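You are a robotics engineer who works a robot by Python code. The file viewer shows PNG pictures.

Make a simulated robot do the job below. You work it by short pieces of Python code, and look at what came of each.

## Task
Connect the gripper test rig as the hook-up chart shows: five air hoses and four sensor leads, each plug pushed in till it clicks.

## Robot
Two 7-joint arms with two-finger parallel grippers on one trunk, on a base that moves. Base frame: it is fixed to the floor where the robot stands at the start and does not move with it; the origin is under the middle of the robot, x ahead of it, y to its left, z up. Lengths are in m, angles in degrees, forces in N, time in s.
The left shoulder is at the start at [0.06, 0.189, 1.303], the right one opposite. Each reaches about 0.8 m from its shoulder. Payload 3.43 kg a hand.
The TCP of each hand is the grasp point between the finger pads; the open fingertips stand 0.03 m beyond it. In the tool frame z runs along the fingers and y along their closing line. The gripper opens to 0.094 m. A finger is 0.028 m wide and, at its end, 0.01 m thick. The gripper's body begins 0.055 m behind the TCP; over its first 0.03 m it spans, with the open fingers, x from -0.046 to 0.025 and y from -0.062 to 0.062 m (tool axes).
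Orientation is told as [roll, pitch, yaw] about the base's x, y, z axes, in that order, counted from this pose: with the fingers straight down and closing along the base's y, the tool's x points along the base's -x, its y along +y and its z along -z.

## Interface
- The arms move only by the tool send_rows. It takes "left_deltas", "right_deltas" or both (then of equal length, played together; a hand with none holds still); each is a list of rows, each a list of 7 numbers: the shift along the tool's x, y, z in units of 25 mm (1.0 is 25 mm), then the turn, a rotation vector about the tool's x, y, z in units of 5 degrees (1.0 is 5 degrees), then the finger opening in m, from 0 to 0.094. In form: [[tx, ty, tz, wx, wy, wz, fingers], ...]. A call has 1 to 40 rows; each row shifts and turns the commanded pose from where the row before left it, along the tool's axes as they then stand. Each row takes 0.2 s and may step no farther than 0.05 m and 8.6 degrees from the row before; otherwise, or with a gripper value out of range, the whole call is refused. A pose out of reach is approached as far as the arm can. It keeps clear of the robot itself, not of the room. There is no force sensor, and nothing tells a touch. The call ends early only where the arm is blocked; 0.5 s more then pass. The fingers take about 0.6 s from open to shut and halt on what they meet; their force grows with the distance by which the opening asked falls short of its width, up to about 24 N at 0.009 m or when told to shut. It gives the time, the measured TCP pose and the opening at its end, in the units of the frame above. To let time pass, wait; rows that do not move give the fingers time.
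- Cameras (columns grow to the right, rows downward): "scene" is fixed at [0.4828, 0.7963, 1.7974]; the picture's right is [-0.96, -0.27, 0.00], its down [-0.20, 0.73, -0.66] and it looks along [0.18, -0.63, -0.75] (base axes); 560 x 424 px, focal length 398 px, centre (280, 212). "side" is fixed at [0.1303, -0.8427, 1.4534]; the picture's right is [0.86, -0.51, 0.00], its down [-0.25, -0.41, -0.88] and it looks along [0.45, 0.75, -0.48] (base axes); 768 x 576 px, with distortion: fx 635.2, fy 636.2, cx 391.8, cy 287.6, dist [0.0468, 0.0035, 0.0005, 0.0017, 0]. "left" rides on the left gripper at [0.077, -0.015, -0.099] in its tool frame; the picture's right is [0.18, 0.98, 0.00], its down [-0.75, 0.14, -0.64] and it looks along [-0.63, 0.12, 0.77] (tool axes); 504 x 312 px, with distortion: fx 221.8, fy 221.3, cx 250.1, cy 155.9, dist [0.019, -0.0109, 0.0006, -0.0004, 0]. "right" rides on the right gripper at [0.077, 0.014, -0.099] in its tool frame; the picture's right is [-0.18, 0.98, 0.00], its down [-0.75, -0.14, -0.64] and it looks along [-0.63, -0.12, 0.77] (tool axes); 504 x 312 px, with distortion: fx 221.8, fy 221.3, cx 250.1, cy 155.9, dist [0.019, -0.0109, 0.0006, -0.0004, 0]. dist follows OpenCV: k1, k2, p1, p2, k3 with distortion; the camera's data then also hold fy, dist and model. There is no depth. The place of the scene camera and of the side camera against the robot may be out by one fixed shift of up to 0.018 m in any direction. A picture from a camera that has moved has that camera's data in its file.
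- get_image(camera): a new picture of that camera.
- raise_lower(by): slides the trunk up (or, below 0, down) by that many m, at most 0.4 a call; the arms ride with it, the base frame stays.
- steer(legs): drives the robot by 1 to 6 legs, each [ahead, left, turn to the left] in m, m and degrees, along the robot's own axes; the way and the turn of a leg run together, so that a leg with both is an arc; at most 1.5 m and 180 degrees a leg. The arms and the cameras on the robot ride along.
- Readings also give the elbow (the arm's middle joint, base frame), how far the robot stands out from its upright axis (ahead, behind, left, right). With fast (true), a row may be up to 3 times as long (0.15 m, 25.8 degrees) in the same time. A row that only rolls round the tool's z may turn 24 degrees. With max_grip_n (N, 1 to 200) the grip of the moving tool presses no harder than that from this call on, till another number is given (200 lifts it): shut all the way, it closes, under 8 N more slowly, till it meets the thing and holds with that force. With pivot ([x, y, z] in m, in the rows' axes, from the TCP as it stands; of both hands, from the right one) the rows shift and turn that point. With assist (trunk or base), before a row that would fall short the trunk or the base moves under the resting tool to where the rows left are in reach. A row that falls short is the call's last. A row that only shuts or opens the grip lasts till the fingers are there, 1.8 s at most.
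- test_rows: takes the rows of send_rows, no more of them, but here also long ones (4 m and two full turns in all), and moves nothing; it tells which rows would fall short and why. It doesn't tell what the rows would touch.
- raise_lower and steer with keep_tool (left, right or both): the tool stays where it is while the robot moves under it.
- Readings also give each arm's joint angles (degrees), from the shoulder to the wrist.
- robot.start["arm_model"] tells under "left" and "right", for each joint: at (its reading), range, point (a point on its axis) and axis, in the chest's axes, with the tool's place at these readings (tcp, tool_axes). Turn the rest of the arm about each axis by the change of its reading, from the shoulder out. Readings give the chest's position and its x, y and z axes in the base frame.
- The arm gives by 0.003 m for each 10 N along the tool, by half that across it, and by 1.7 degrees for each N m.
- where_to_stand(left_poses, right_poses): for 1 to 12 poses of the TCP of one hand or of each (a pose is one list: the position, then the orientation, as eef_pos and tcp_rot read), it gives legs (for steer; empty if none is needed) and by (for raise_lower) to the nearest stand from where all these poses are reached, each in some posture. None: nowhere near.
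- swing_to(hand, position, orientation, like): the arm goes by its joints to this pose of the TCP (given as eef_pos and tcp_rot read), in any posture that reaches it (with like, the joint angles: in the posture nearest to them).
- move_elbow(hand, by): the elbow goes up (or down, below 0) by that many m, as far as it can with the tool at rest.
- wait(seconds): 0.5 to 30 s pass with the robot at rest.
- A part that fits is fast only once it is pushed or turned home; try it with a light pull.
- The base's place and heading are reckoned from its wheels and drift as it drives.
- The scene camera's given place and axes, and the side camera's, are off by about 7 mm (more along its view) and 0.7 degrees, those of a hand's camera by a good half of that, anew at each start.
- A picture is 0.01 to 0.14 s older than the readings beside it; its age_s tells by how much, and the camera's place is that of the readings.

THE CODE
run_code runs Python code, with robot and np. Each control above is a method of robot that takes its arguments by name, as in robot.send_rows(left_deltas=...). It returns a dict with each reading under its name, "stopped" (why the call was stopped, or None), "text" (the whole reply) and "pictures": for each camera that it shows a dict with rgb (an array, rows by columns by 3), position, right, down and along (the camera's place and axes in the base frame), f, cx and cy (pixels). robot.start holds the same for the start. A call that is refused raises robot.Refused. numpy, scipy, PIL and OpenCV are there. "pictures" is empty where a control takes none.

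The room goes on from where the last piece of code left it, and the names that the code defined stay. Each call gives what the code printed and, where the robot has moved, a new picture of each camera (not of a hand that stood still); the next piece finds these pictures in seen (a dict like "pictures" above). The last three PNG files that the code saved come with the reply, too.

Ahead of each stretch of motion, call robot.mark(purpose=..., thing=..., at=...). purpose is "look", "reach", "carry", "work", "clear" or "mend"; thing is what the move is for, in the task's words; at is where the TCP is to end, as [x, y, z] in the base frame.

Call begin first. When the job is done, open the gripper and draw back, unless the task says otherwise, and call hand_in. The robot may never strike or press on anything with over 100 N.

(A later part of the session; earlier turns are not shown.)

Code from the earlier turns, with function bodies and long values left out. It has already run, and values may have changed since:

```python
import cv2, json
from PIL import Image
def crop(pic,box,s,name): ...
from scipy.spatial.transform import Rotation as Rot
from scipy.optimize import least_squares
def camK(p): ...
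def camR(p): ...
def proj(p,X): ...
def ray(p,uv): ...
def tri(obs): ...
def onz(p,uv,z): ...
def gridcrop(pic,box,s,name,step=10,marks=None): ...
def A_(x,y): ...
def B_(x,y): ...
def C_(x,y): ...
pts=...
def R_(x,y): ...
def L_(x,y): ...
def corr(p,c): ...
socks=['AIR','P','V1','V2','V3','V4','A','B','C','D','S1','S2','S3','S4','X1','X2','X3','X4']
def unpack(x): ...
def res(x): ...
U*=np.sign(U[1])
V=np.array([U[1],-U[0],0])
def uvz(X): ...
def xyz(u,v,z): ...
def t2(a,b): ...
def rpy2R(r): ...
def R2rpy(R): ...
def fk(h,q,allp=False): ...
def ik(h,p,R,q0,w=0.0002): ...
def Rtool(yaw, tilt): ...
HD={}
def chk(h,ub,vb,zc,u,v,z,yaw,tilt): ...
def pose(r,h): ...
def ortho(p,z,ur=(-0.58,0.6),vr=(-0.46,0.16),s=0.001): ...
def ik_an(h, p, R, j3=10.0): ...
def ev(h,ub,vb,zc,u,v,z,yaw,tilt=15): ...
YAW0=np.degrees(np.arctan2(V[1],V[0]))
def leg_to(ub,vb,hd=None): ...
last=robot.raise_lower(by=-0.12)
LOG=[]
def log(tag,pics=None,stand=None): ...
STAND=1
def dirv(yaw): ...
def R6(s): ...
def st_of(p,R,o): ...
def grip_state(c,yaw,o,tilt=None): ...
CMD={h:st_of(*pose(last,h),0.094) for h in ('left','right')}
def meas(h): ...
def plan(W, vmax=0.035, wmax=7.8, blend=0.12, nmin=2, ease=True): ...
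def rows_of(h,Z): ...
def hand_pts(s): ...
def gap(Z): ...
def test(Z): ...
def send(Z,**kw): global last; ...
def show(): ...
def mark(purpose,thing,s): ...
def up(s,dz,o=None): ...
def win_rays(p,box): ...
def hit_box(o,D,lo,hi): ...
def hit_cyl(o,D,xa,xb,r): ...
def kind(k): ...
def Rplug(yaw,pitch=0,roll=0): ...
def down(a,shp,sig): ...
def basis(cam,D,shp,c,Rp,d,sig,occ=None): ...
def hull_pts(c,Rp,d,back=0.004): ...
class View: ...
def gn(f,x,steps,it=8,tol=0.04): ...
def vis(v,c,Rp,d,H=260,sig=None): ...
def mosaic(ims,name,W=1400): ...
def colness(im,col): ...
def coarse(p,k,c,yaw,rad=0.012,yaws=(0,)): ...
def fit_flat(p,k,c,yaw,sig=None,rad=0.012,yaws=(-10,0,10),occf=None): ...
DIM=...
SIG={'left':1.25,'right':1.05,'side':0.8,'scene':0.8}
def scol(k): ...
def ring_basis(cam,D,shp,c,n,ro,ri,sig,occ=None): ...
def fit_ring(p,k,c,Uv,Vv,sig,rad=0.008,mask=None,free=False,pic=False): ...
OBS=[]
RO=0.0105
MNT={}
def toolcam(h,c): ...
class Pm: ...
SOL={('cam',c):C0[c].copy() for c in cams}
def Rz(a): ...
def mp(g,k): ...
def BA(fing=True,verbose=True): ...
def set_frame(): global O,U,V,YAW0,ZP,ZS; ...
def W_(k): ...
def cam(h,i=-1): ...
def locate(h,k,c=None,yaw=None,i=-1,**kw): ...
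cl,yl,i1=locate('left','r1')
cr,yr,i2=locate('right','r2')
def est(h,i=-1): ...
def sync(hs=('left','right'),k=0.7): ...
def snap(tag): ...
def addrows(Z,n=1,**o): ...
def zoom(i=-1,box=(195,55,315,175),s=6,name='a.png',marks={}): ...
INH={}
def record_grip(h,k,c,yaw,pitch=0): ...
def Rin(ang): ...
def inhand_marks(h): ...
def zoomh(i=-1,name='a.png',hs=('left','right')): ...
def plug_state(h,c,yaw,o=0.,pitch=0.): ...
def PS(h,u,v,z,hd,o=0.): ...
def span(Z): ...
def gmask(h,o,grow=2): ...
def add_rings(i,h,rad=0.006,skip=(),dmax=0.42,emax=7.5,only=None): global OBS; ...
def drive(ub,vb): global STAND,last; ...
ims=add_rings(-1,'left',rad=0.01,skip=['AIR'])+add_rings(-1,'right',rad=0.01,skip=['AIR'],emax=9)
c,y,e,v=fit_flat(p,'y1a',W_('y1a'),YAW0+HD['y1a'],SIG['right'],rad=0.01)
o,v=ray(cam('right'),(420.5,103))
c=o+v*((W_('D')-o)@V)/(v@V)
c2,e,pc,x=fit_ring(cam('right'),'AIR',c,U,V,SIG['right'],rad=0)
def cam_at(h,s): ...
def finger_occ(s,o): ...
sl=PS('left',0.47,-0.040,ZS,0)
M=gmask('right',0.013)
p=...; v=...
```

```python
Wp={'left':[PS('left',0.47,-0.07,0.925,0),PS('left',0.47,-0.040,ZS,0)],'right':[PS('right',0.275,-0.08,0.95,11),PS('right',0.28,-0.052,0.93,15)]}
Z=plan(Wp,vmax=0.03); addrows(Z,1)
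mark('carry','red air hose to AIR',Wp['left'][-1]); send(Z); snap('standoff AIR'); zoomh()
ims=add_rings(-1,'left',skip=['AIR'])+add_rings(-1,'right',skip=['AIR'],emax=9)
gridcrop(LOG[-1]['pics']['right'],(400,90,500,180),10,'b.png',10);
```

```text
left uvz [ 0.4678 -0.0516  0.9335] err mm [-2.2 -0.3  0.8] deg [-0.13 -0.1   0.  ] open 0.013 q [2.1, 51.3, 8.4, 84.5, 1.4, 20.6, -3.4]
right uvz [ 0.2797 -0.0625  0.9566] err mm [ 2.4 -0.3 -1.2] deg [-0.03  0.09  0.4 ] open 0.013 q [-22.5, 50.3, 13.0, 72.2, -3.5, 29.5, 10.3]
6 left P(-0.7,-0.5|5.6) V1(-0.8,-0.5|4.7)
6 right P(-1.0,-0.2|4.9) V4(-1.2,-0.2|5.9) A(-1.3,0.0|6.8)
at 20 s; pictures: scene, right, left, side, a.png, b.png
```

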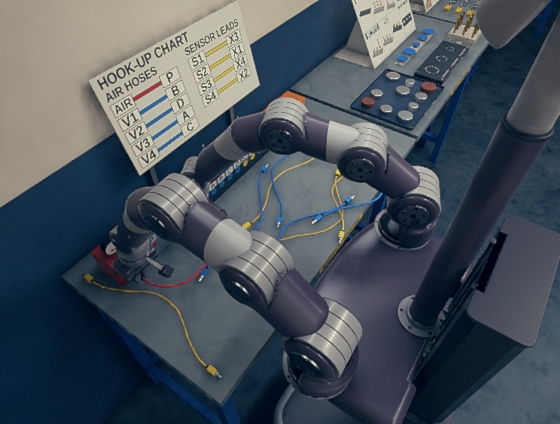

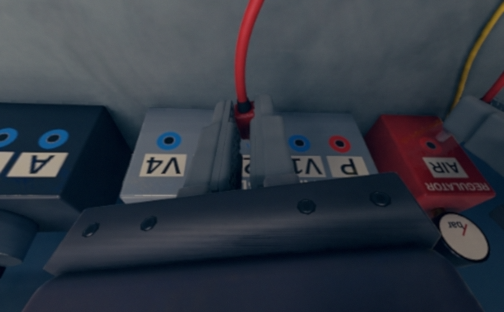

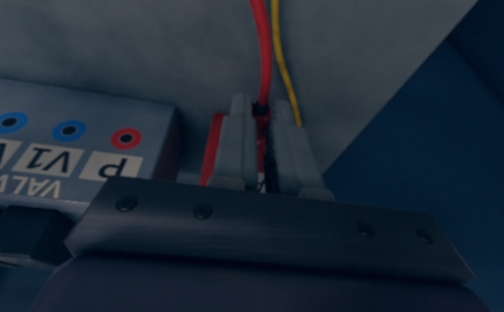

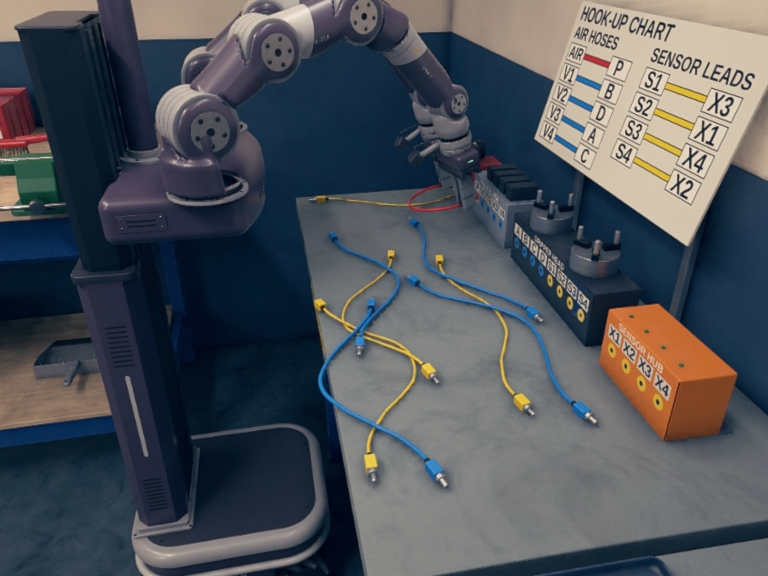

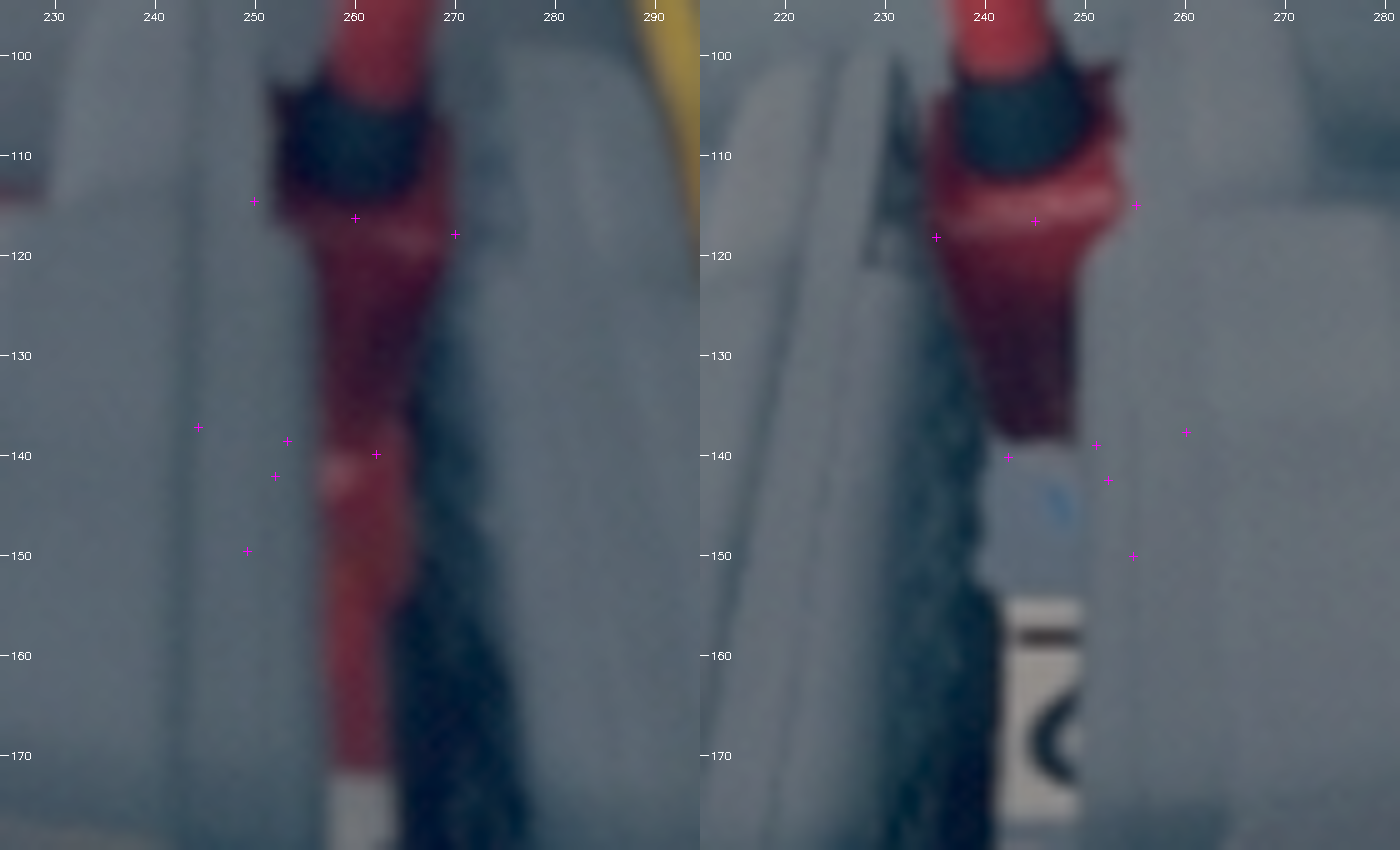

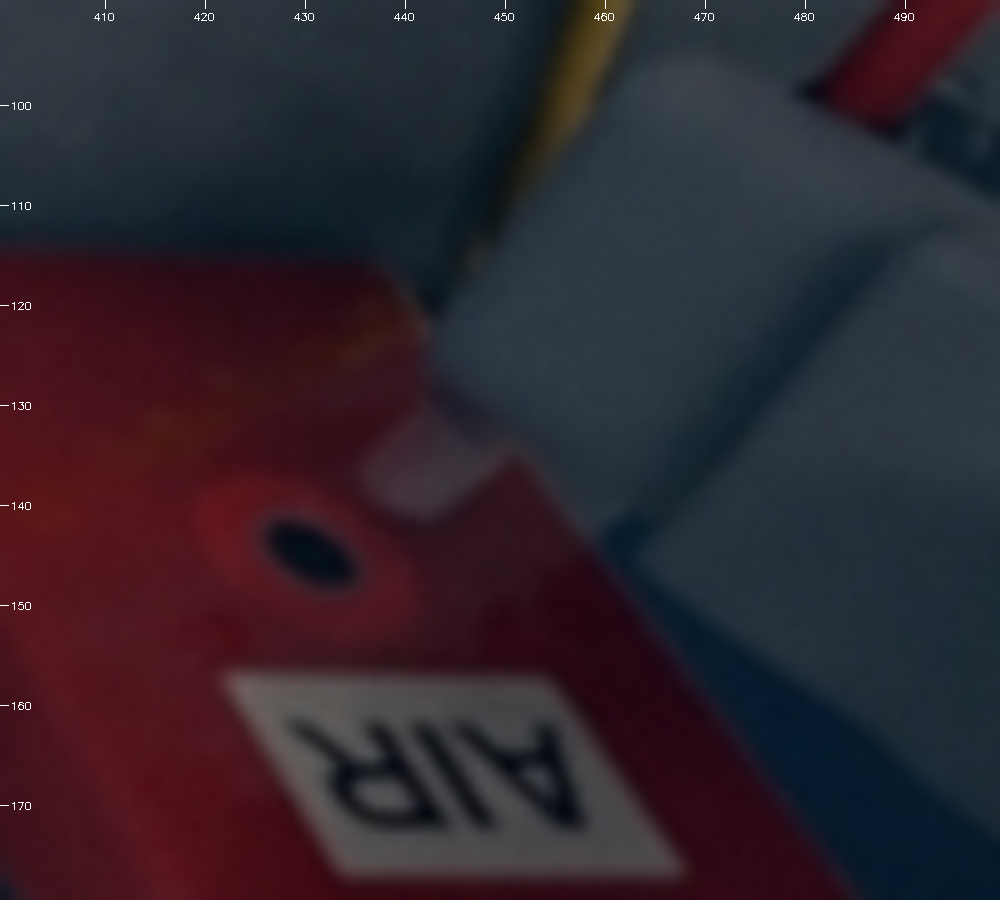

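```python
def campose(h,i=-1):
    pic=LOG[i]['pics'][h]; R2=(MNT[h][1].T@camR(pic)).T; return pic['position']-R2@MNT[h][0],R2
def duvz(d): return (np.array([d@U,d@V,d[2]])*1000).round(1)
for i in range(len(LOG)):
    print(i,[ (duvz(pose(LOG[i]['r'],h)[0]-campose(h,i)[0]).tolist()) for h in('left','right')],LOG[i]['r']['chest position'],LOG[i]['r']['chest axes'][2])
for h in('left','right'): print(h,'cam-derived err',duvz(campose(h)[0]-CMD[h][:3]))
c2,e,pc,x=fit_ring(cam('right'),'AIR',W_('AIR'),U,V,SIG['right'],rad=0); print(uvz(c2),e)
OBS.append((len(LOG)-1,'right','AIR',proj(cam('right'),c2)[0],0.25,None))
def refine(h,i=-1,sp=0.0008,sr=0.0012):
    i=i%len(LOG); os_=[o for o in OBS if o[0]==i and o[1]==h]; X=np.array([W_(o[2]) for o in os_]); c0=SOL['cam',h]
    if not os_: e=np.zeros(6)
    else:
        f=lambda e:np.r_[((proj(corr(LOG[i]['pics'][h],c0+e),X)-np.array([o[3] for o in os_]))/np.array([o[4] for o in os_])[:,None]).ravel(),e[:3]/sp,e[3:]/sr]
        e=least_squares(f,np.zeros(6),x_scale=1e-3).x
    p=corr(LOG[i]['pics'][h],c0+e); tc=toolcam(h,c0); R=camR(p).T@camR(tc); return p,p['position']-R@tc['position'],R
BA(verbose=False); set_frame()
pl,tl,Rl=refine('left'); pr,tr,Rr=refine('right')
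def plug_world(h,t,R): I=INH[h]; return t+R@I['g'],R@Rin(I['ang'])
c,Rp=plug_world('left',tl,Rl); tip=c+Rp[:,0]*0.028; print('tip-AIR',duvz(tip-W_('AIR')),'axis',duvz(Rp[:,0]))
a=np.linspace(0,2*np.pi,12,endpoint=False); circ=lambda c,Rp,x,r:c+Rp[:,0]*x+r*(np.outer(np.cos(a),Rp[:,1])+np.outer(np.sin(a),Rp[:,2]))
fp=[tl+Rl@np.array([x,-0.0065-y,0.0303]) for x in(-.0137,.0137) for y in(0,.011)]
im=np.clip((LOG[-1]['pics']['right']['rgb']/255.)**0.6*300,0,255).astype(np.uint8)
gridcrop(im,(410,90,490,160),14,'a.png',10,proj(pr,np.vstack([circ(c,Rp,.028,.0035),circ(c,Rp,.016,.0055),[W_('AIR')],fp])));
```

```text
0 [[0.7, 1.0, -0.6], [-0.2, 0.4, 0.2]] [0.0008, -0.0009, 1.3033] [0.0011, -0.0005, 1.0]
1 [[-0.4, -1.0, -0.3], [0.4, -0.3, -0.5]] [0.2314, -0.0218, 1.1837] [0.0006, -0.0007, 1.0]
2 [[0.4, 0.6, 0.2], [-0.1, 0.8, -1.6]] [0.2313, -0.0225, 1.1832] [0.0012, -0.0014, 1.0]
3 [[1.0, 1.2, -0.1], [-0.2, 0.7, -0.9]] [0.2316, -0.0227, 1.1832] [0.0015, -0.0016, 1.0]
4 [[0.7, 1.2, 0.5], [-2.2, 0.8, -0.5]] [0.2318, -0.0214, 1.1827] [0.0018, -0.0002, 1.0]
5 [[-0.2, 0.5, -0.4], [-1.8, 0.4, -1.1]] [0.3704, 0.3643, 1.1831] [0.0022, 0.0006, 1.0]
6 [[-0.5, 1.6, 0.2], [2.4, 0.6, -1.2]] [0.3729, 0.3634, 1.1824] [0.0025, -0.0001, 1.0]
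left cam-derived err [-1.7 -1.9  0.6]
right cam-derived err [ 0.  -0.9 -0.1]
[ 0.4694 -0.      0.9043] 4.6974254079915365
tip-AIR [ -1.1 -13.5   0.7] axis [   0.  1000.    -1.1]
at 20 s; pictures: a.png
```

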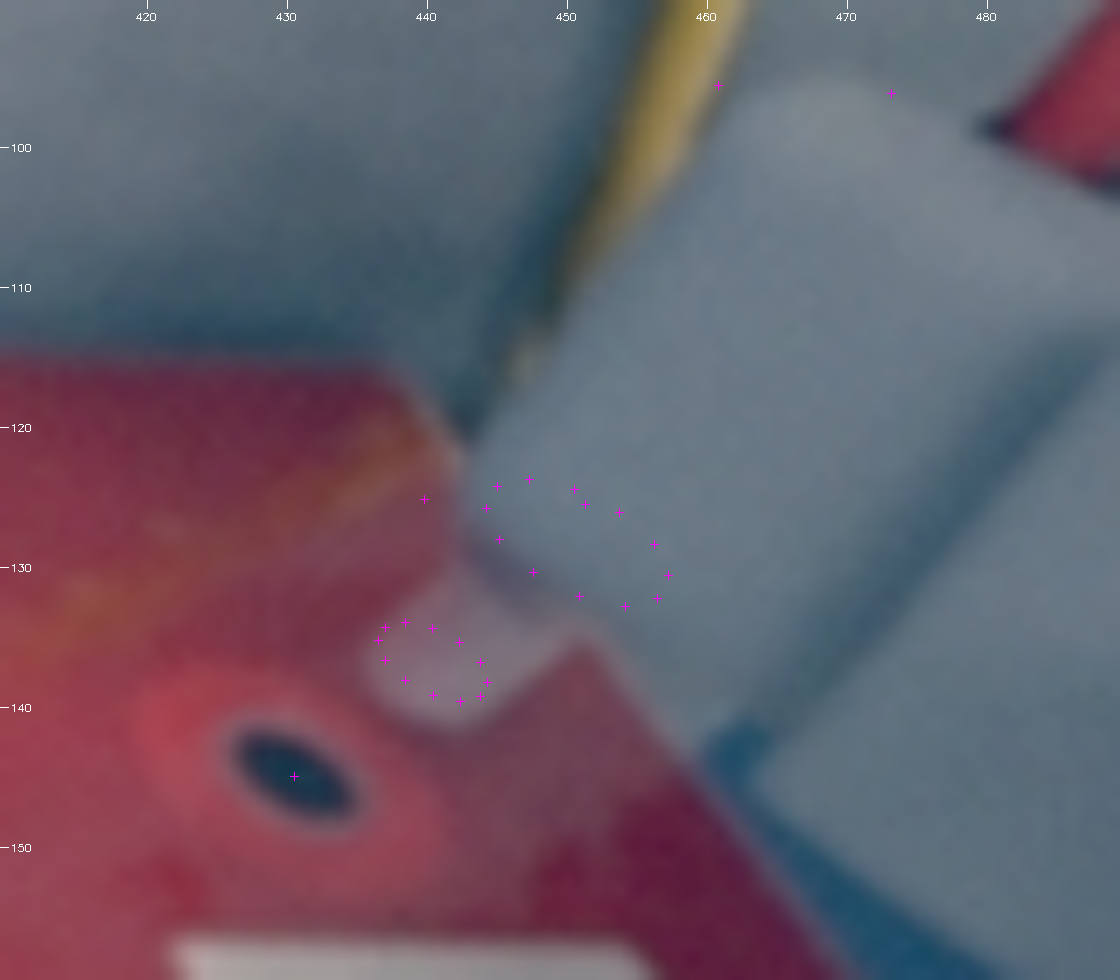

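```python
def est(h,i=-1):
    p1,R1=pose(LOG[i]['r'],h); p2,R2=campose(h,i); return 0.1*p1+0.9*p2,Rot.from_matrix([R1,R2]).mean(weights=[.15,.85]).as_matrix()
def record_grip(h,k,c,yaw,pitch=0,i=-1):
    p,R=est(h,i); g=R.T@(c-p); Rp=R.T@Rplug(yaw,pitch); a=Rp[:,0]; ang=np.degrees(np.arctan2(a[2],-a[0]))
    print(h,k,'plug in tool mm',(g*1000).round(1),'axis angle',round(ang,2),'yaw off',round(np.degrees(a[1]),1))
    INH[h]=dict(k=k,g=np.array([g[0],0,g[2]]),ang=ang,i=i%len(LOG))
record_grip('left','r1',cl,yl,i=3); record_grip('right','r2',cr,yr,i=3)
def fit_pin(p,h,t,R,free=True):
    c,Rp=plug_world(h,t,R); d=DIM[kind(INH[h]['k'])]; s=st_of(t,R,0)
    v=View(p,c,Rp,d,3,1.0,finger_occ(s,0.013)); x0,y0,x1,y1=v.box
    uv=proj(p,np.vstack([circ(c,Rp,.032,.006),circ(c,Rp,.0215,.006)])); M=np.zeros((y1-y0,x1-x0),np.uint8); cv2.fillConvexPoly(M,cv2.convexHull(np.round(uv-[x0,y0]).astype(np.int32)),1); v.M=M.ravel()>0; v.Y=v.im.reshape(-1,3)[v.M]
    f=lambda x:v.res(c+x[0]*Rp[:,0]+x[1]*Rp[:,2],Rp,dict(d,rp=x[2]) if free else d)
    x,r,H=gn(f,[0.001,0]+([0.004] if free else []),[.0003]*(3 if free else 2),10)
    return x,np.sqrt((r**2).mean()),vis(v,c+x[0]*Rp[:,0]+x[1]*Rp[:,2],Rp,dict(d,rp=x[2]) if free else d,400)
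x,e,im=fit_pin(pr,'left',tl,Rl); print(x*1000,e); mosaic([im],'a.png')
c,Rp=plug_world('left',tl,Rl); print('tip-AIR',duvz(c+Rp[:,0]*0.028-W_('AIR')))
zoomh(3,'b.png')
```

```text
left r1 plug in tool mm [-3.8  0.9 30.4] axis angle 15.26 yaw off 0.0
right r2 plug in tool mm [-3.   1.6 30. ] axis angle 15.02 yaw off 0.1
[1.4085 0.8305 4.4781] 2.728543602530465
tip-AIR [ -1.1 -13.1   0.6]
at 20 s; pictures: a.png, b.png
```

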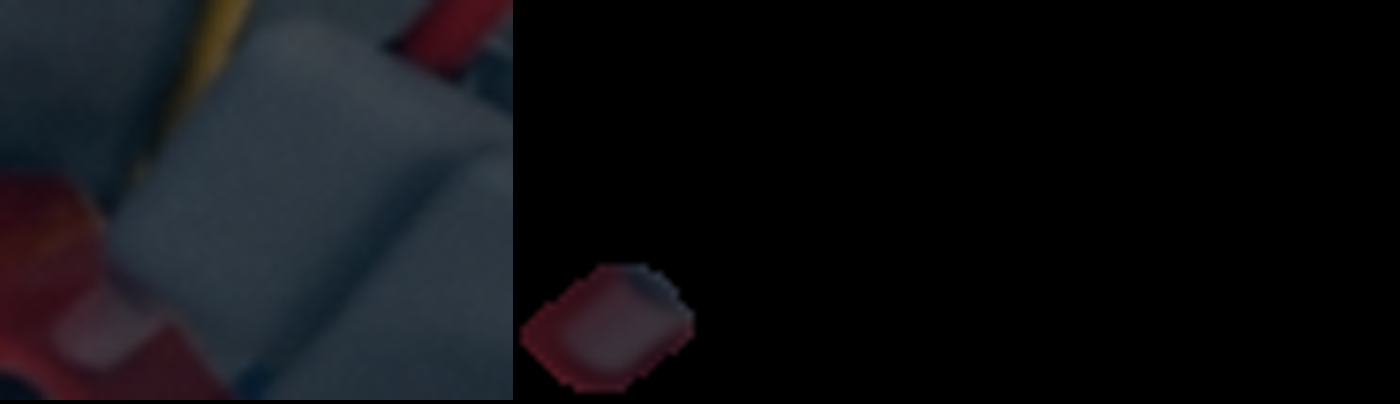

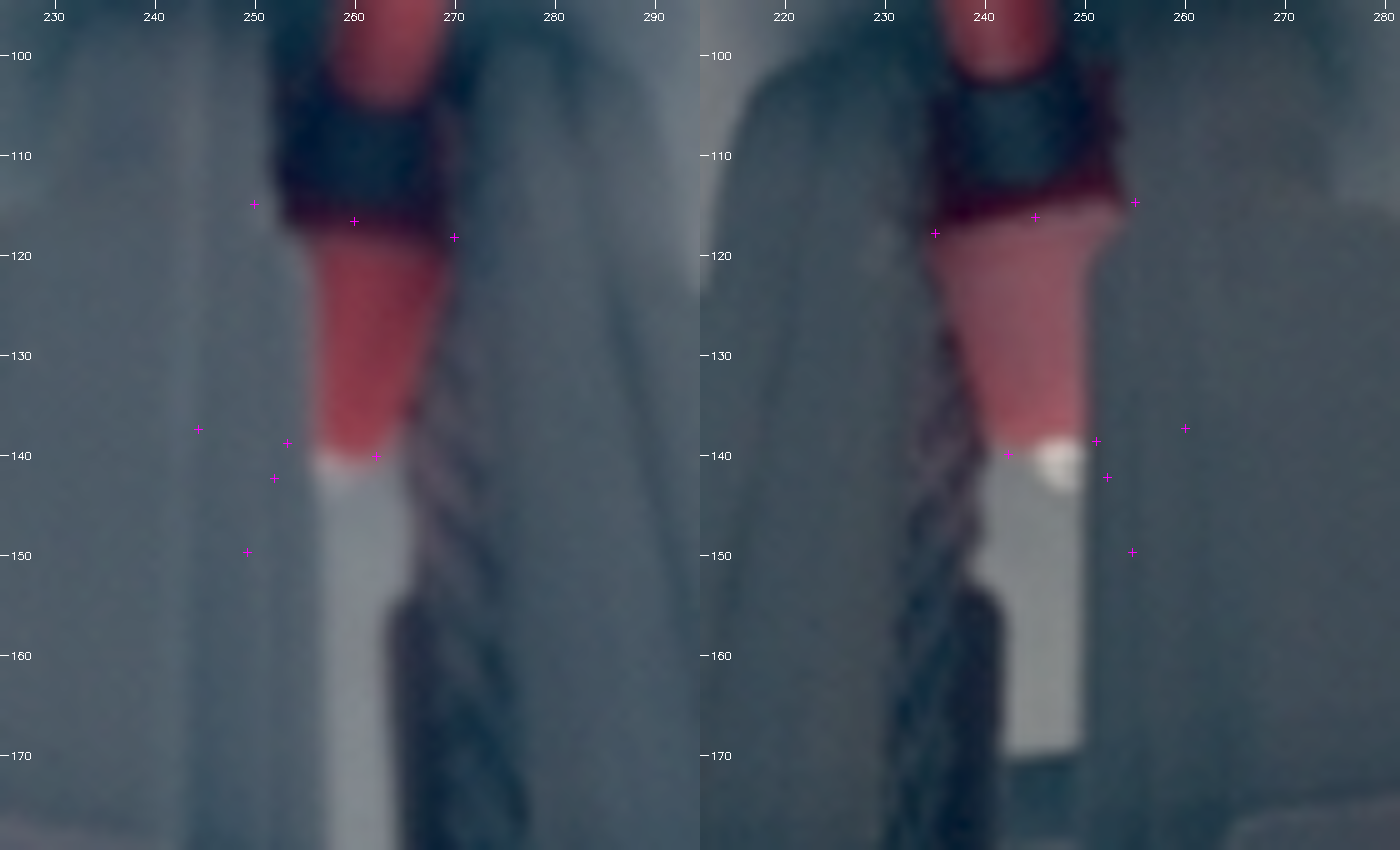

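```python
DIM['h'].update(rp=.004,lp=.013,W=.013,H=.013,rc=.006)
INH['left']['g']=INH['left']['g']+Rin(INH['left']['ang'])@[0.0005,0,0.0005]
def tipoff(h,k):
    p,t,R=refine(h); c,Rp=plug_world(h,t,R); d=DIM[kind(INH[h]['k'])]; o=c+Rp[:,0]*(d['L']/2+d['lc']+d['lp'])-W_(k)
    print(h,'tip-'+k,duvz(o),'axis',np.degrees([Rp[:,0]@U,Rp[2,0]]).round(2),'vs cmd',duvz(t-CMD[h][:3])); return np.array([o@U,o@V,o[2]])
def shift(s,du=0,dv=0,dz=0,o=None):
    s=np.array(s,float); s[:3]+=du*U+dv*V+[0,0,dz]
    if o is not None: s[6]=o
    return s
o=tipoff('left','AIR'); s0=CMD['left']
Z={'left':np.array([shift(s0,-o[0],0.004,-o[2]),shift(s0,-o[0],-o[1]-0.003,-o[2]),shift(s0,-o[0],-o[1]-0.003,-o[2])])}
mark('work','red air hose plug into AIR',shift(s0,-o[0],-o[1]+0.014,-o[2])); send(Z); snap('mouth AIR')
add_rings(-1,'left',skip=['AIR']); add_rings(-1,'right',skip=['AIR'],emax=9)
o=tipoff('left','AIR'); pl,tl,Rl=refine('left'); pr,tr,Rr=refine('right')
x,e,im=fit_pin(pr,'left',tl,Rl,False); print(x*1000,e)
def gam(im,g=0.6,k=290): return np.clip((im/255.)**g*k,0,255).astype(np.uint8)
c,Rp=plug_world('left',tl,Rl)
gridcrop(gam(LOG[-1]['pics']['right']['rgb']),(410,90,490,160),12,'a.png',10,proj(pr,np.vstack([circ(c,Rp,.029,.004),[W_('AIR')]])));
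```

```text
left tip-AIR [ -1.1 -11.6   1.1] axis [ 0.   -0.13] vs cmd [-1.7 -1.7  0.7]
left uvz [ 0.4691 -0.0424  0.9309] err mm [-2.4  0.  -0.7] deg [-0.13 -0.1   0.  ] open 0.013 q [2.1, 53.2, 7.6, 81.8, 1.3, 22.2, -3.4]
right uvz [ 0.2801 -0.0621  0.9565] err mm [ 2.4 -0.1 -1.3] deg [-0.03 -0.01  0.4 ] open 0.013 q [-22.5, 50.3, 12.9, 72.2, -3.5, 29.5, 10.4]
7 left P(0.4,-0.2|5.7) V1(0.4,-0.2|5.1)
7 right P(-0.8,-0.1|4.7) V4(-0.7,-0.0|5.8) A(-0.7,0.1|6.6)
left tip-AIR [-0.7 -1.2 -1.4] axis [-0.15 -0.2 ] vs cmd [-2.2  0.1 -0.6]
[-1.38    1.8261] 2.782639608284376
at 21 s; pictures: scene, left, side, a.png
```

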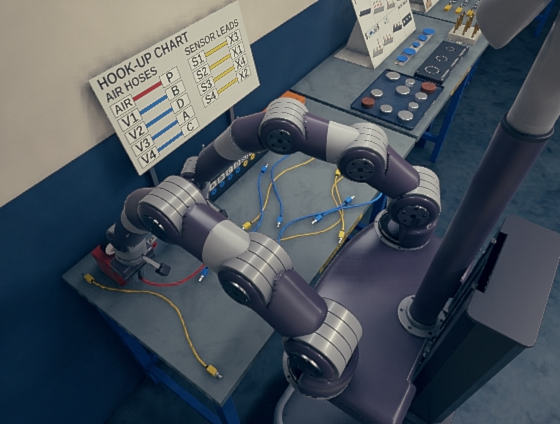

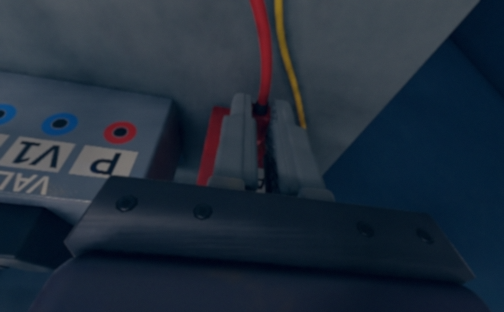

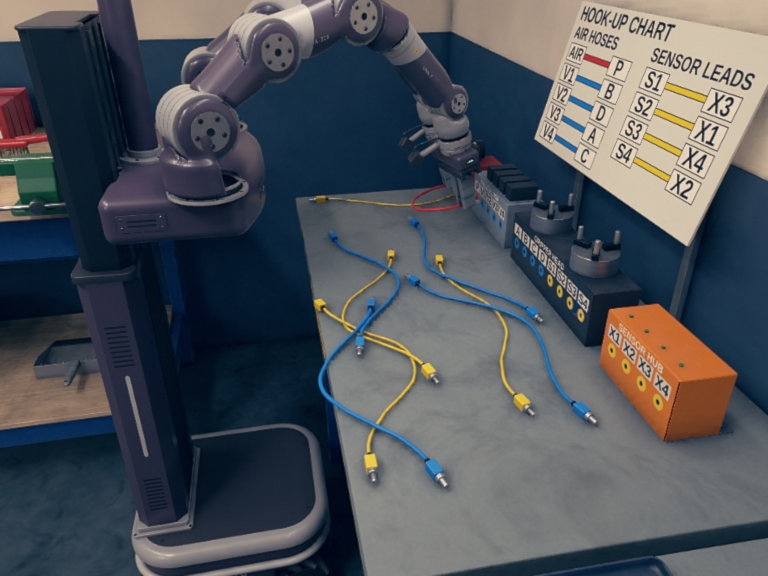

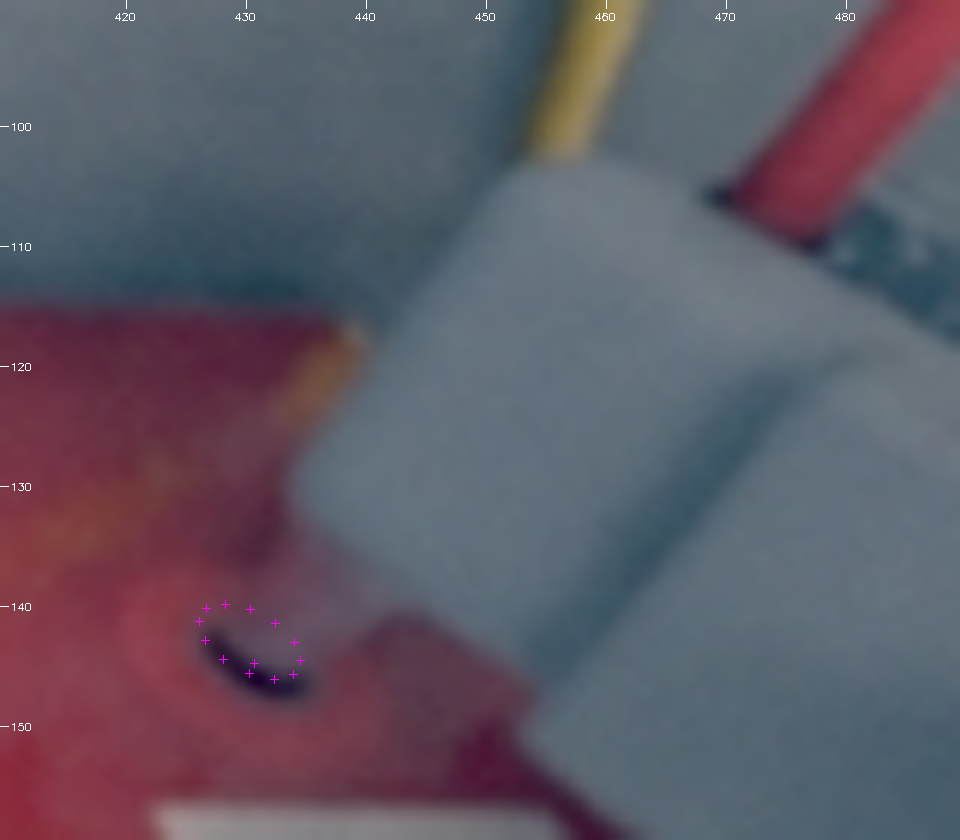

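```python
def refine(h,i=-1,sp=0.001,sr=0.0015,k=0.35):
    i=i%len(LOG); os_=[o for o in OBS if o[0]==i and o[1]==h]; X=np.array([W_(o[2]) for o in os_]); c0=SOL['cam',h]
    if not os_: e=np.zeros(6)
    else:
        f=lambda e:np.r_[((proj(corr(LOG[i]['pics'][h],c0+e),X)-np.array([o[3] for o in os_]))/np.array([o[4]*k for o in os_])[:,None]).ravel(),e[:3]/sp,e[3:]/sr]
        e=least_squares(f,np.zeros(6),x_scale=1e-3).x
    p=corr(LOG[i]['pics'][h],c0+e); tc=toolcam(h,c0); R=camR(p).T@camR(tc); return p,p['position']-R@tc['position'],R
c2,e,pc,x=fit_ring(cam('right',6),'AIR',W_('AIR'),U,V,SIG['right'],rad=0); OBS.append((7,'right','AIR',proj(cam('right',6),c2)[0],0.3,None))
for i in(6,7):
    pl,tl,Rl=refine('left',i); pr,tr,Rr=refine('right',i); c,Rp=plug_world('left',tl,Rl)
    x,e,im=fit_pin(pr,'left',tl,Rl,False)
    print(i,'own cam',duvz(c+Rp[:,0]*.029-W_('AIR')),'side-on',duvz(c+Rp[:,0]*(.029+x[0])+Rp[:,2]*x[1]-W_('AIR')),'refine-campose',duvz(tl-campose('left',i)[0]),duvz(tr-campose('right',i)[0]))
for i in(6,7): print(LOG[i]['r']['left_joint angles'],LOG[i]['r']['chest position'],campose('left',i)[0],campose('right',i)[0])
# chest-free forward kinematics of the joint readings
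for i in(6,7): print(fk('left',LOG[i]['r']['left_joint angles'])[0])
```

```text
6 own cam [ -1.1 -11.5   1.1] side-on [ -1.1 -11.5   1.3] refine-campose [-0.   0.3  0.1] [ 0.7  0.1 -0.1]
7 own cam [-0.6 -1.3 -1.4] side-on [-0.6 -2.7  0.4] refine-campose [-0.3 -0.1  0.3] [ 0.7 -0.1  0. ]
[2.1, 51.3, 8.4, 84.5, 1.4, 20.6, -3.4] [0.3729, 0.3634, 1.1824] [0.9837 0.3727 0.9333] [0.9126 0.1951 0.9578]
[2.1, 53.2, 7.6, 81.8, 1.3, 22.2, -3.4] [0.3732, 0.3633, 1.1824] [0.9942 0.3701 0.9307] [0.9128 0.195  0.9576]
[ 0.5771  0.2066 -0.2466]
[ 0.5867  0.207  -0.2485]
at 21 s; pictures: none, as the robot has not moved
```

```python
ims=[]
for i in(6,7):
    pl,tl,Rl=refine('left',i); pr,tr,Rr=refine('right',i); c,Rp=plug_world('left',tl,Rl)
    fp=[tl+Rl@np.array([x,-0.0065-y,z]) for x in(-.0137,.0137) for y,z in((.0095,.0285),(.011,.004),(.0165,.004))]
    im=np.mean([robot.get_image(camera='right')['pictures']['right']['rgb'] for _ in range(4)],0) if i==7 else LOG[i]['pics']['right']['rgb']
    ims.append(gridcrop(gam(im,0.7,380),(420,95,470,155),14,None,10,proj(pr,np.vstack([circ(c,Rp,.029,.004),circ(c,Rp,.02,.004)[[0,1,6,7]],[W_('AIR')],fp]))))
Image.fromarray(np.hstack(ims)).save('a.png'); zoomh(7,'b.png',('left',))
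```

```text
at 21 s; pictures: a.png, b.png
```

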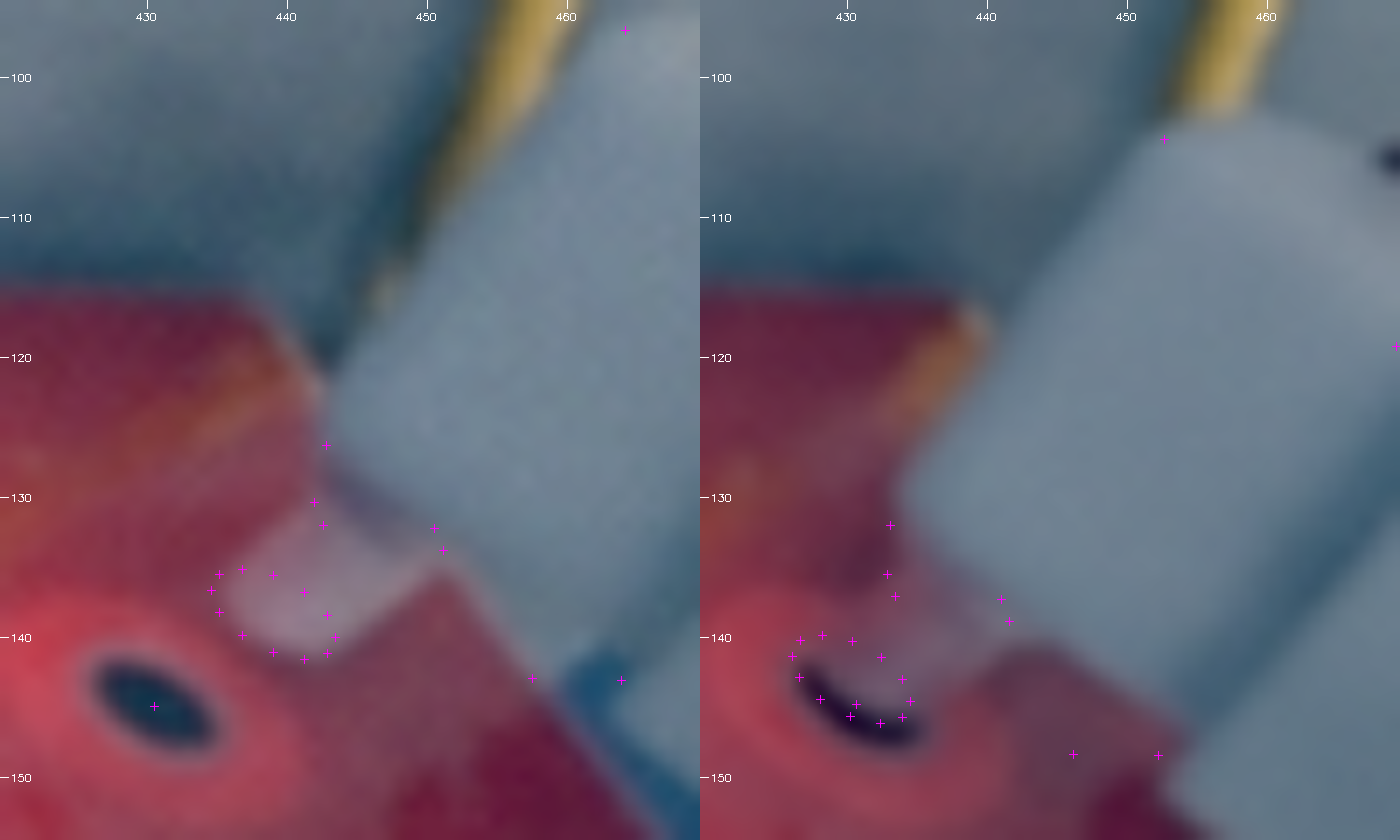

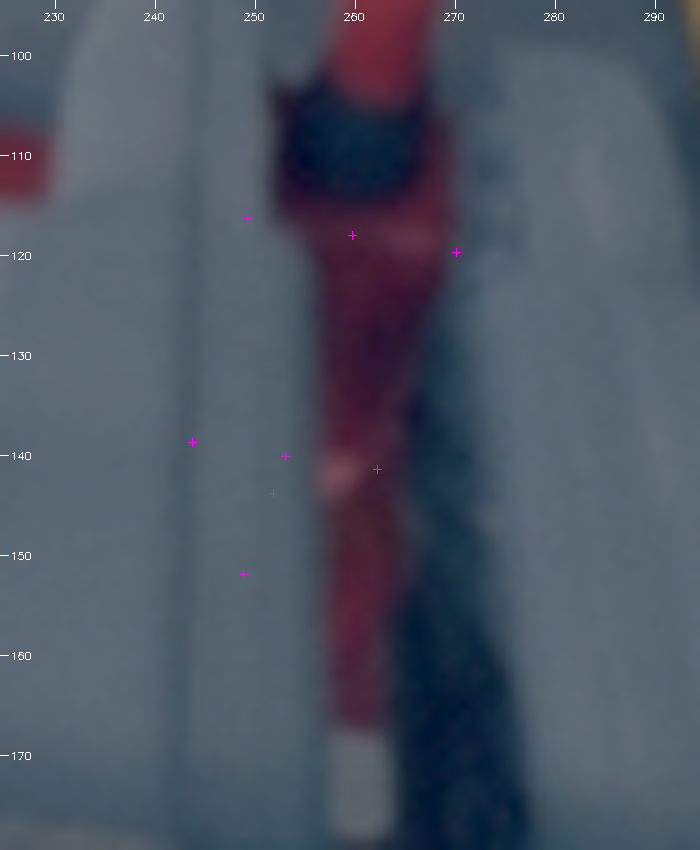

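```python
s0=shift(CMD['left'],0.0006,0,0.001)
Z={'left':np.array([shift(s0,0,d) for d in(0.0005,0.004,0.008,0.012,0.0155,0.0155)])}
send(Z); snap('push AIR'); add_rings(-1,'left',skip=['AIR']); add_rings(-1,'right',skip=['AIR'],emax=9)
o=tipoff('left','AIR')
gridcrop(gam(LOG[-1]['pics']['right']['rgb']),(400,95,480,175),10,'a.png',10); zoomh(-1,'b.png',('left',))
```

```text
left uvz [ 0.47   -0.0292  0.9326] err mm [-2.1 -2.3 -0. ] deg [-0.03 -0.7  -0.  ] open 0.013 q [2.1, 56.3, 5.9, 77.2, 1.1, 26.1, -3.1]
right uvz [ 0.2776 -0.0611  0.9576] err mm [-0.1  0.9 -0.2] deg [-0.03 -0.01  0.4 ] open 0.013 q [-22.4, 50.5, 12.8, 71.9, -3.3, 29.7, 10.1]
8 left P(1.0,-0.4|5.8) V1(1.1,-0.4|4.8)
8 right P(-1.5,-0.0|4.4) V4(-0.7,-0.3|6.0) A(-0.3,-0.2|6.3)
left tip-AIR [ 0.2 11.2 -0.4] axis [ 0.04 -0.82] vs cmd [-2.1 -2.7 -0.2]
at 22 s; pictures: scene, left, side, a.png, b.png
```

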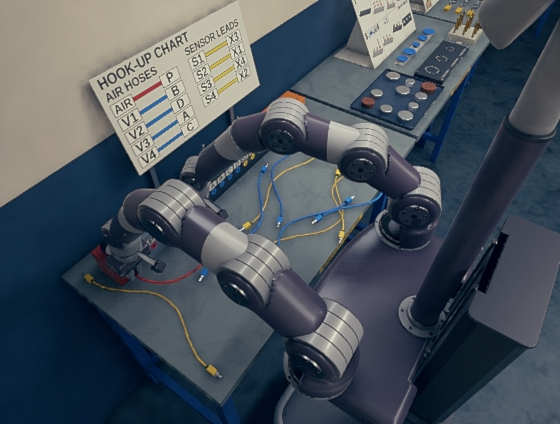

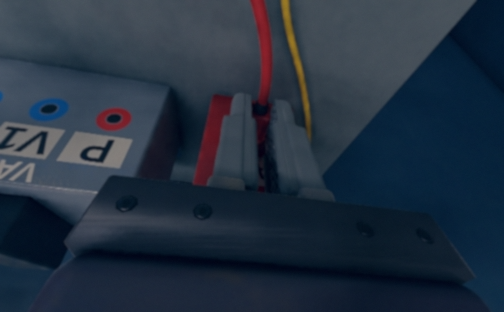

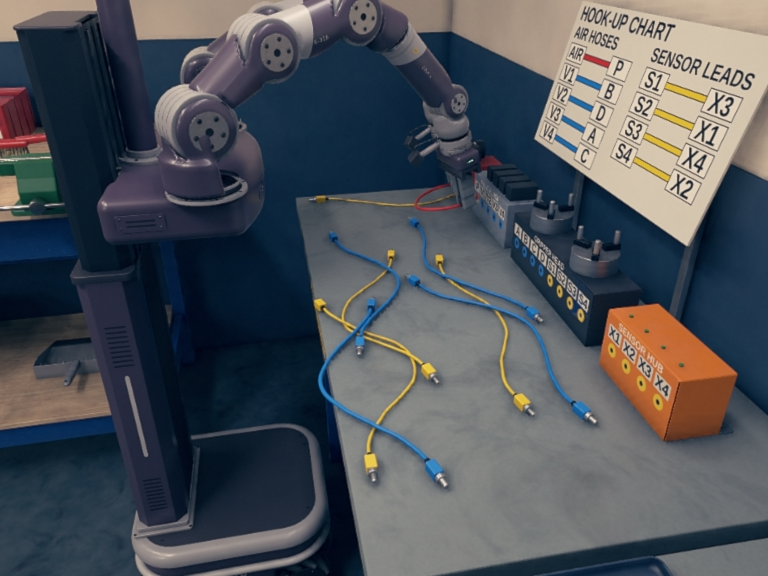

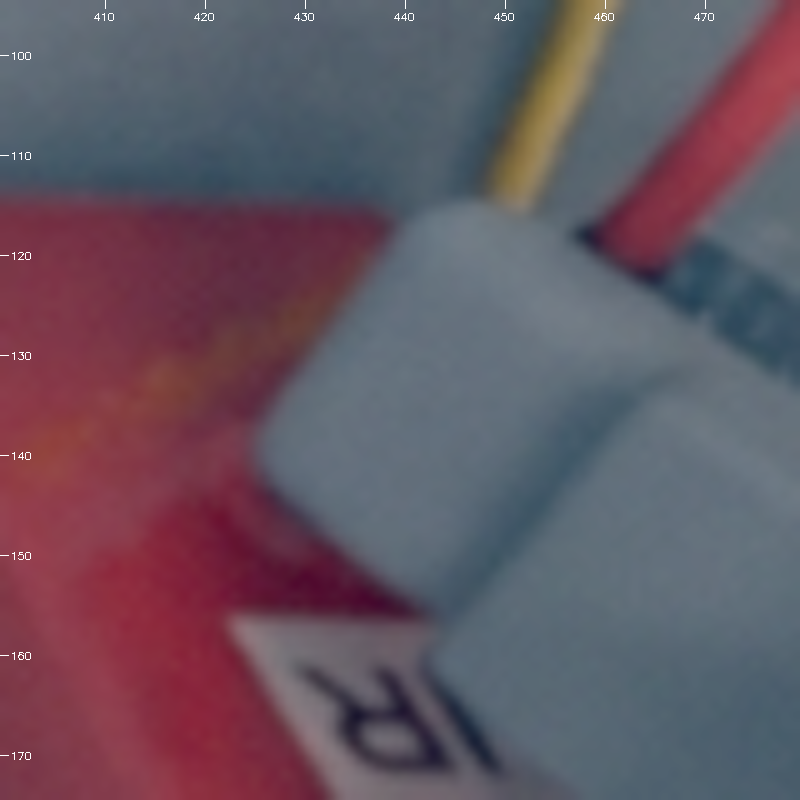

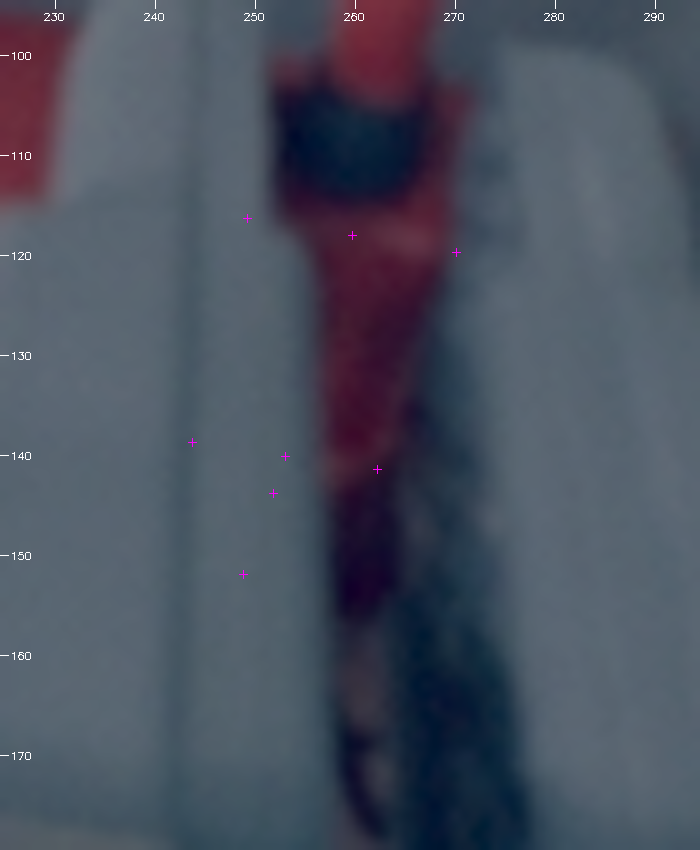

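```python
s0=CMD['left']
Z={'left':np.array([shift(s0,0,d) for d in(0.0025,0.0025)])}
send(Z); snap('press AIR'); add_rings(-1,'left',skip=['AIR'])
o=tipoff('left','AIR')
Image.fromarray(np.hstack([gridcrop(gam(LOG[i]['pics']['left']['rgb']),(235,90,285,160),9,None,10,inhand_marks('left')) for i in(7,8,9)])).save('a.png')
```

```text
left uvz [ 0.4697 -0.0274  0.9328] err mm [-2.4 -3.   0.2] deg [-0.03 -0.9  -0.1 ] open 0.013 q [2.1, 56.6, 5.7, 76.6, 1.1, 26.7, -3.0]
right uvz [ 0.2777 -0.0615  0.958 ] err mm [-0.1  0.5  0.2] deg [-0.03  0.09  0.4 ] open 0.013 q [-22.4, 50.5, 12.8, 72.0, -3.3, 29.7, 10.2]
9 left P(1.3,1.1|5.4) V1(1.8,1.1|4.5)
left tip-AIR [ 0.1 12.2 -0.5] axis [-0.06 -0.92] vs cmd [-2.1 -4.1 -0.3]
at 23 s; pictures: scene, side, a.png
```

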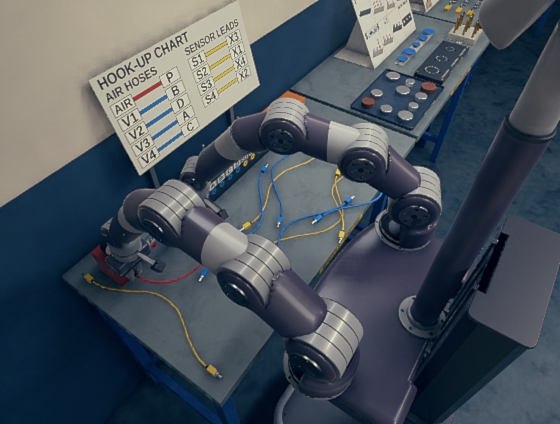

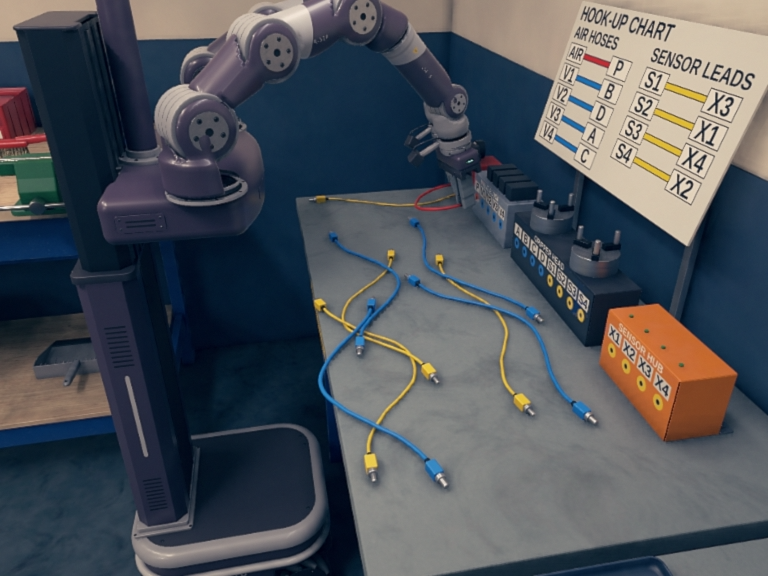

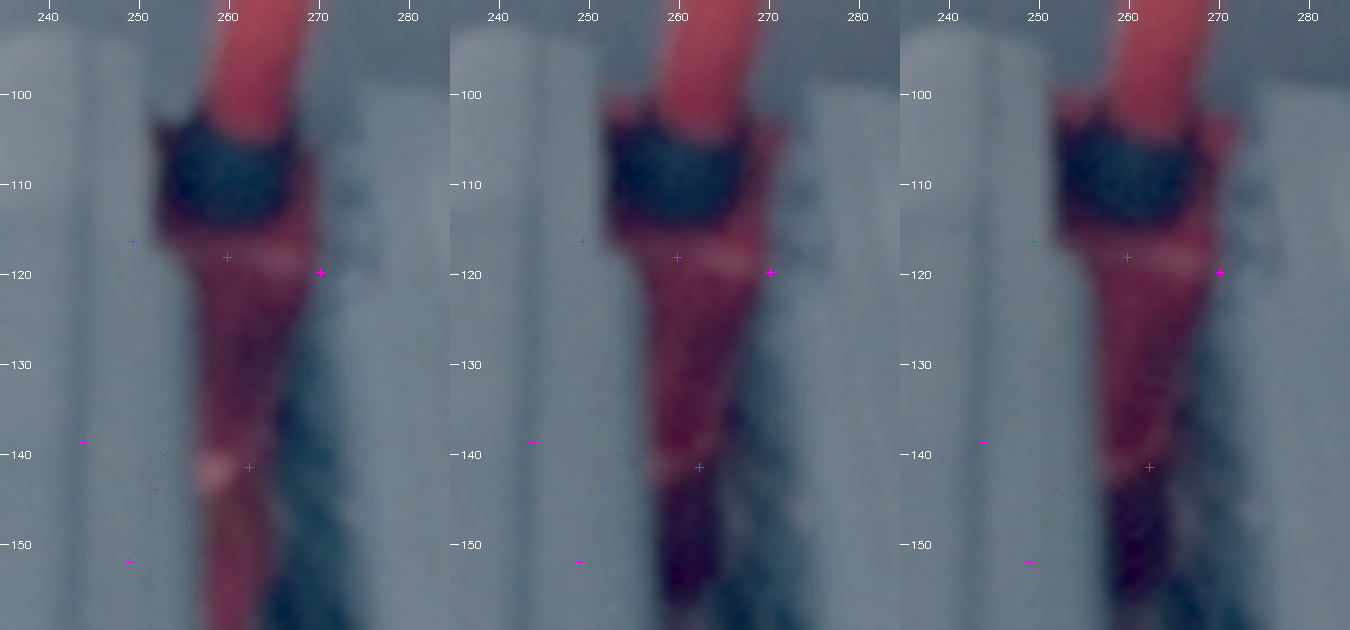

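```python
s0=CMD['left']
Z={'left':np.array([shift(s0,0,d) for d in(-0.004,)])}
send(Z); snap('relax AIR'); add_rings(-1,'left',skip=['AIR']); o=tipoff('left','AIR')
s0=CMD['left']
Z={'left':np.array([shift(s0,0,d) for d in(0,-0.003,-0.006)])}
send(Z,max_grip_n=3); snap('pull AIR'); add_rings(-1,'left',skip=['AIR']); o=tipoff('left','AIR')
Image.fromarray(np.hstack([gridcrop(gam(LOG[i]['pics']['left']['rgb']),(235,90,285,160),9,None,10,inhand_marks('left')) for i in(-3,-2,-1)])).save('a.png')
gridcrop(gam(LOG[-1]['pics']['right']['rgb']),(400,95,480,175),10,'b.png',10);
```

```text
left uvz [ 0.4698 -0.0277  0.9324] err mm [-2.3  0.8 -0.2] deg [-0.13 -0.2   0.  ] open 0.013 q [2.2, 55.9, 6.1, 77.6, 1.3, 25.4, -3.4]
right uvz [ 0.2769 -0.0621  0.9574] err mm [-0.9 -0.  -0.4] deg [-0.13  0.09  0.3 ] open 0.013 q [-22.4, 50.5, 12.8, 72.0, -3.3, 29.7, 10.2]
10 left P(0.8,-0.9|5.7) V1(1.0,-0.9|4.9)
left tip-AIR [ 0.1 12.2 -0.5] axis [-0.15 -0.41] vs cmd [-2.1 -0.3 -0.7]
left uvz [ 0.4699 -0.0311  0.9333] err mm [-2.2  3.4  0.7] deg [-0.23  0.4   0.1 ] open 0.0142 q [2.2, 54.4, 7.0, 79.6, 1.2, 23.3, -3.5]
right uvz [ 0.2766 -0.0621  0.9576] err mm [-1.1 -0.1 -0.2] deg [-0.03 -0.01  0.3 ] open 0.013 q [-22.5, 50.0, 13.0, 72.4, -3.5, 29.4, 10.3]
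11 left P(0.7,1.9|6.1) V1(0.9,1.9|5.2)
left tip-AIR [0.4 9.1 1.1] axis [-0.2   0.32] vs cmd [-1.8  2.2  0.4]
at 25 s; pictures: scene, left, side, a.png, b.png
```

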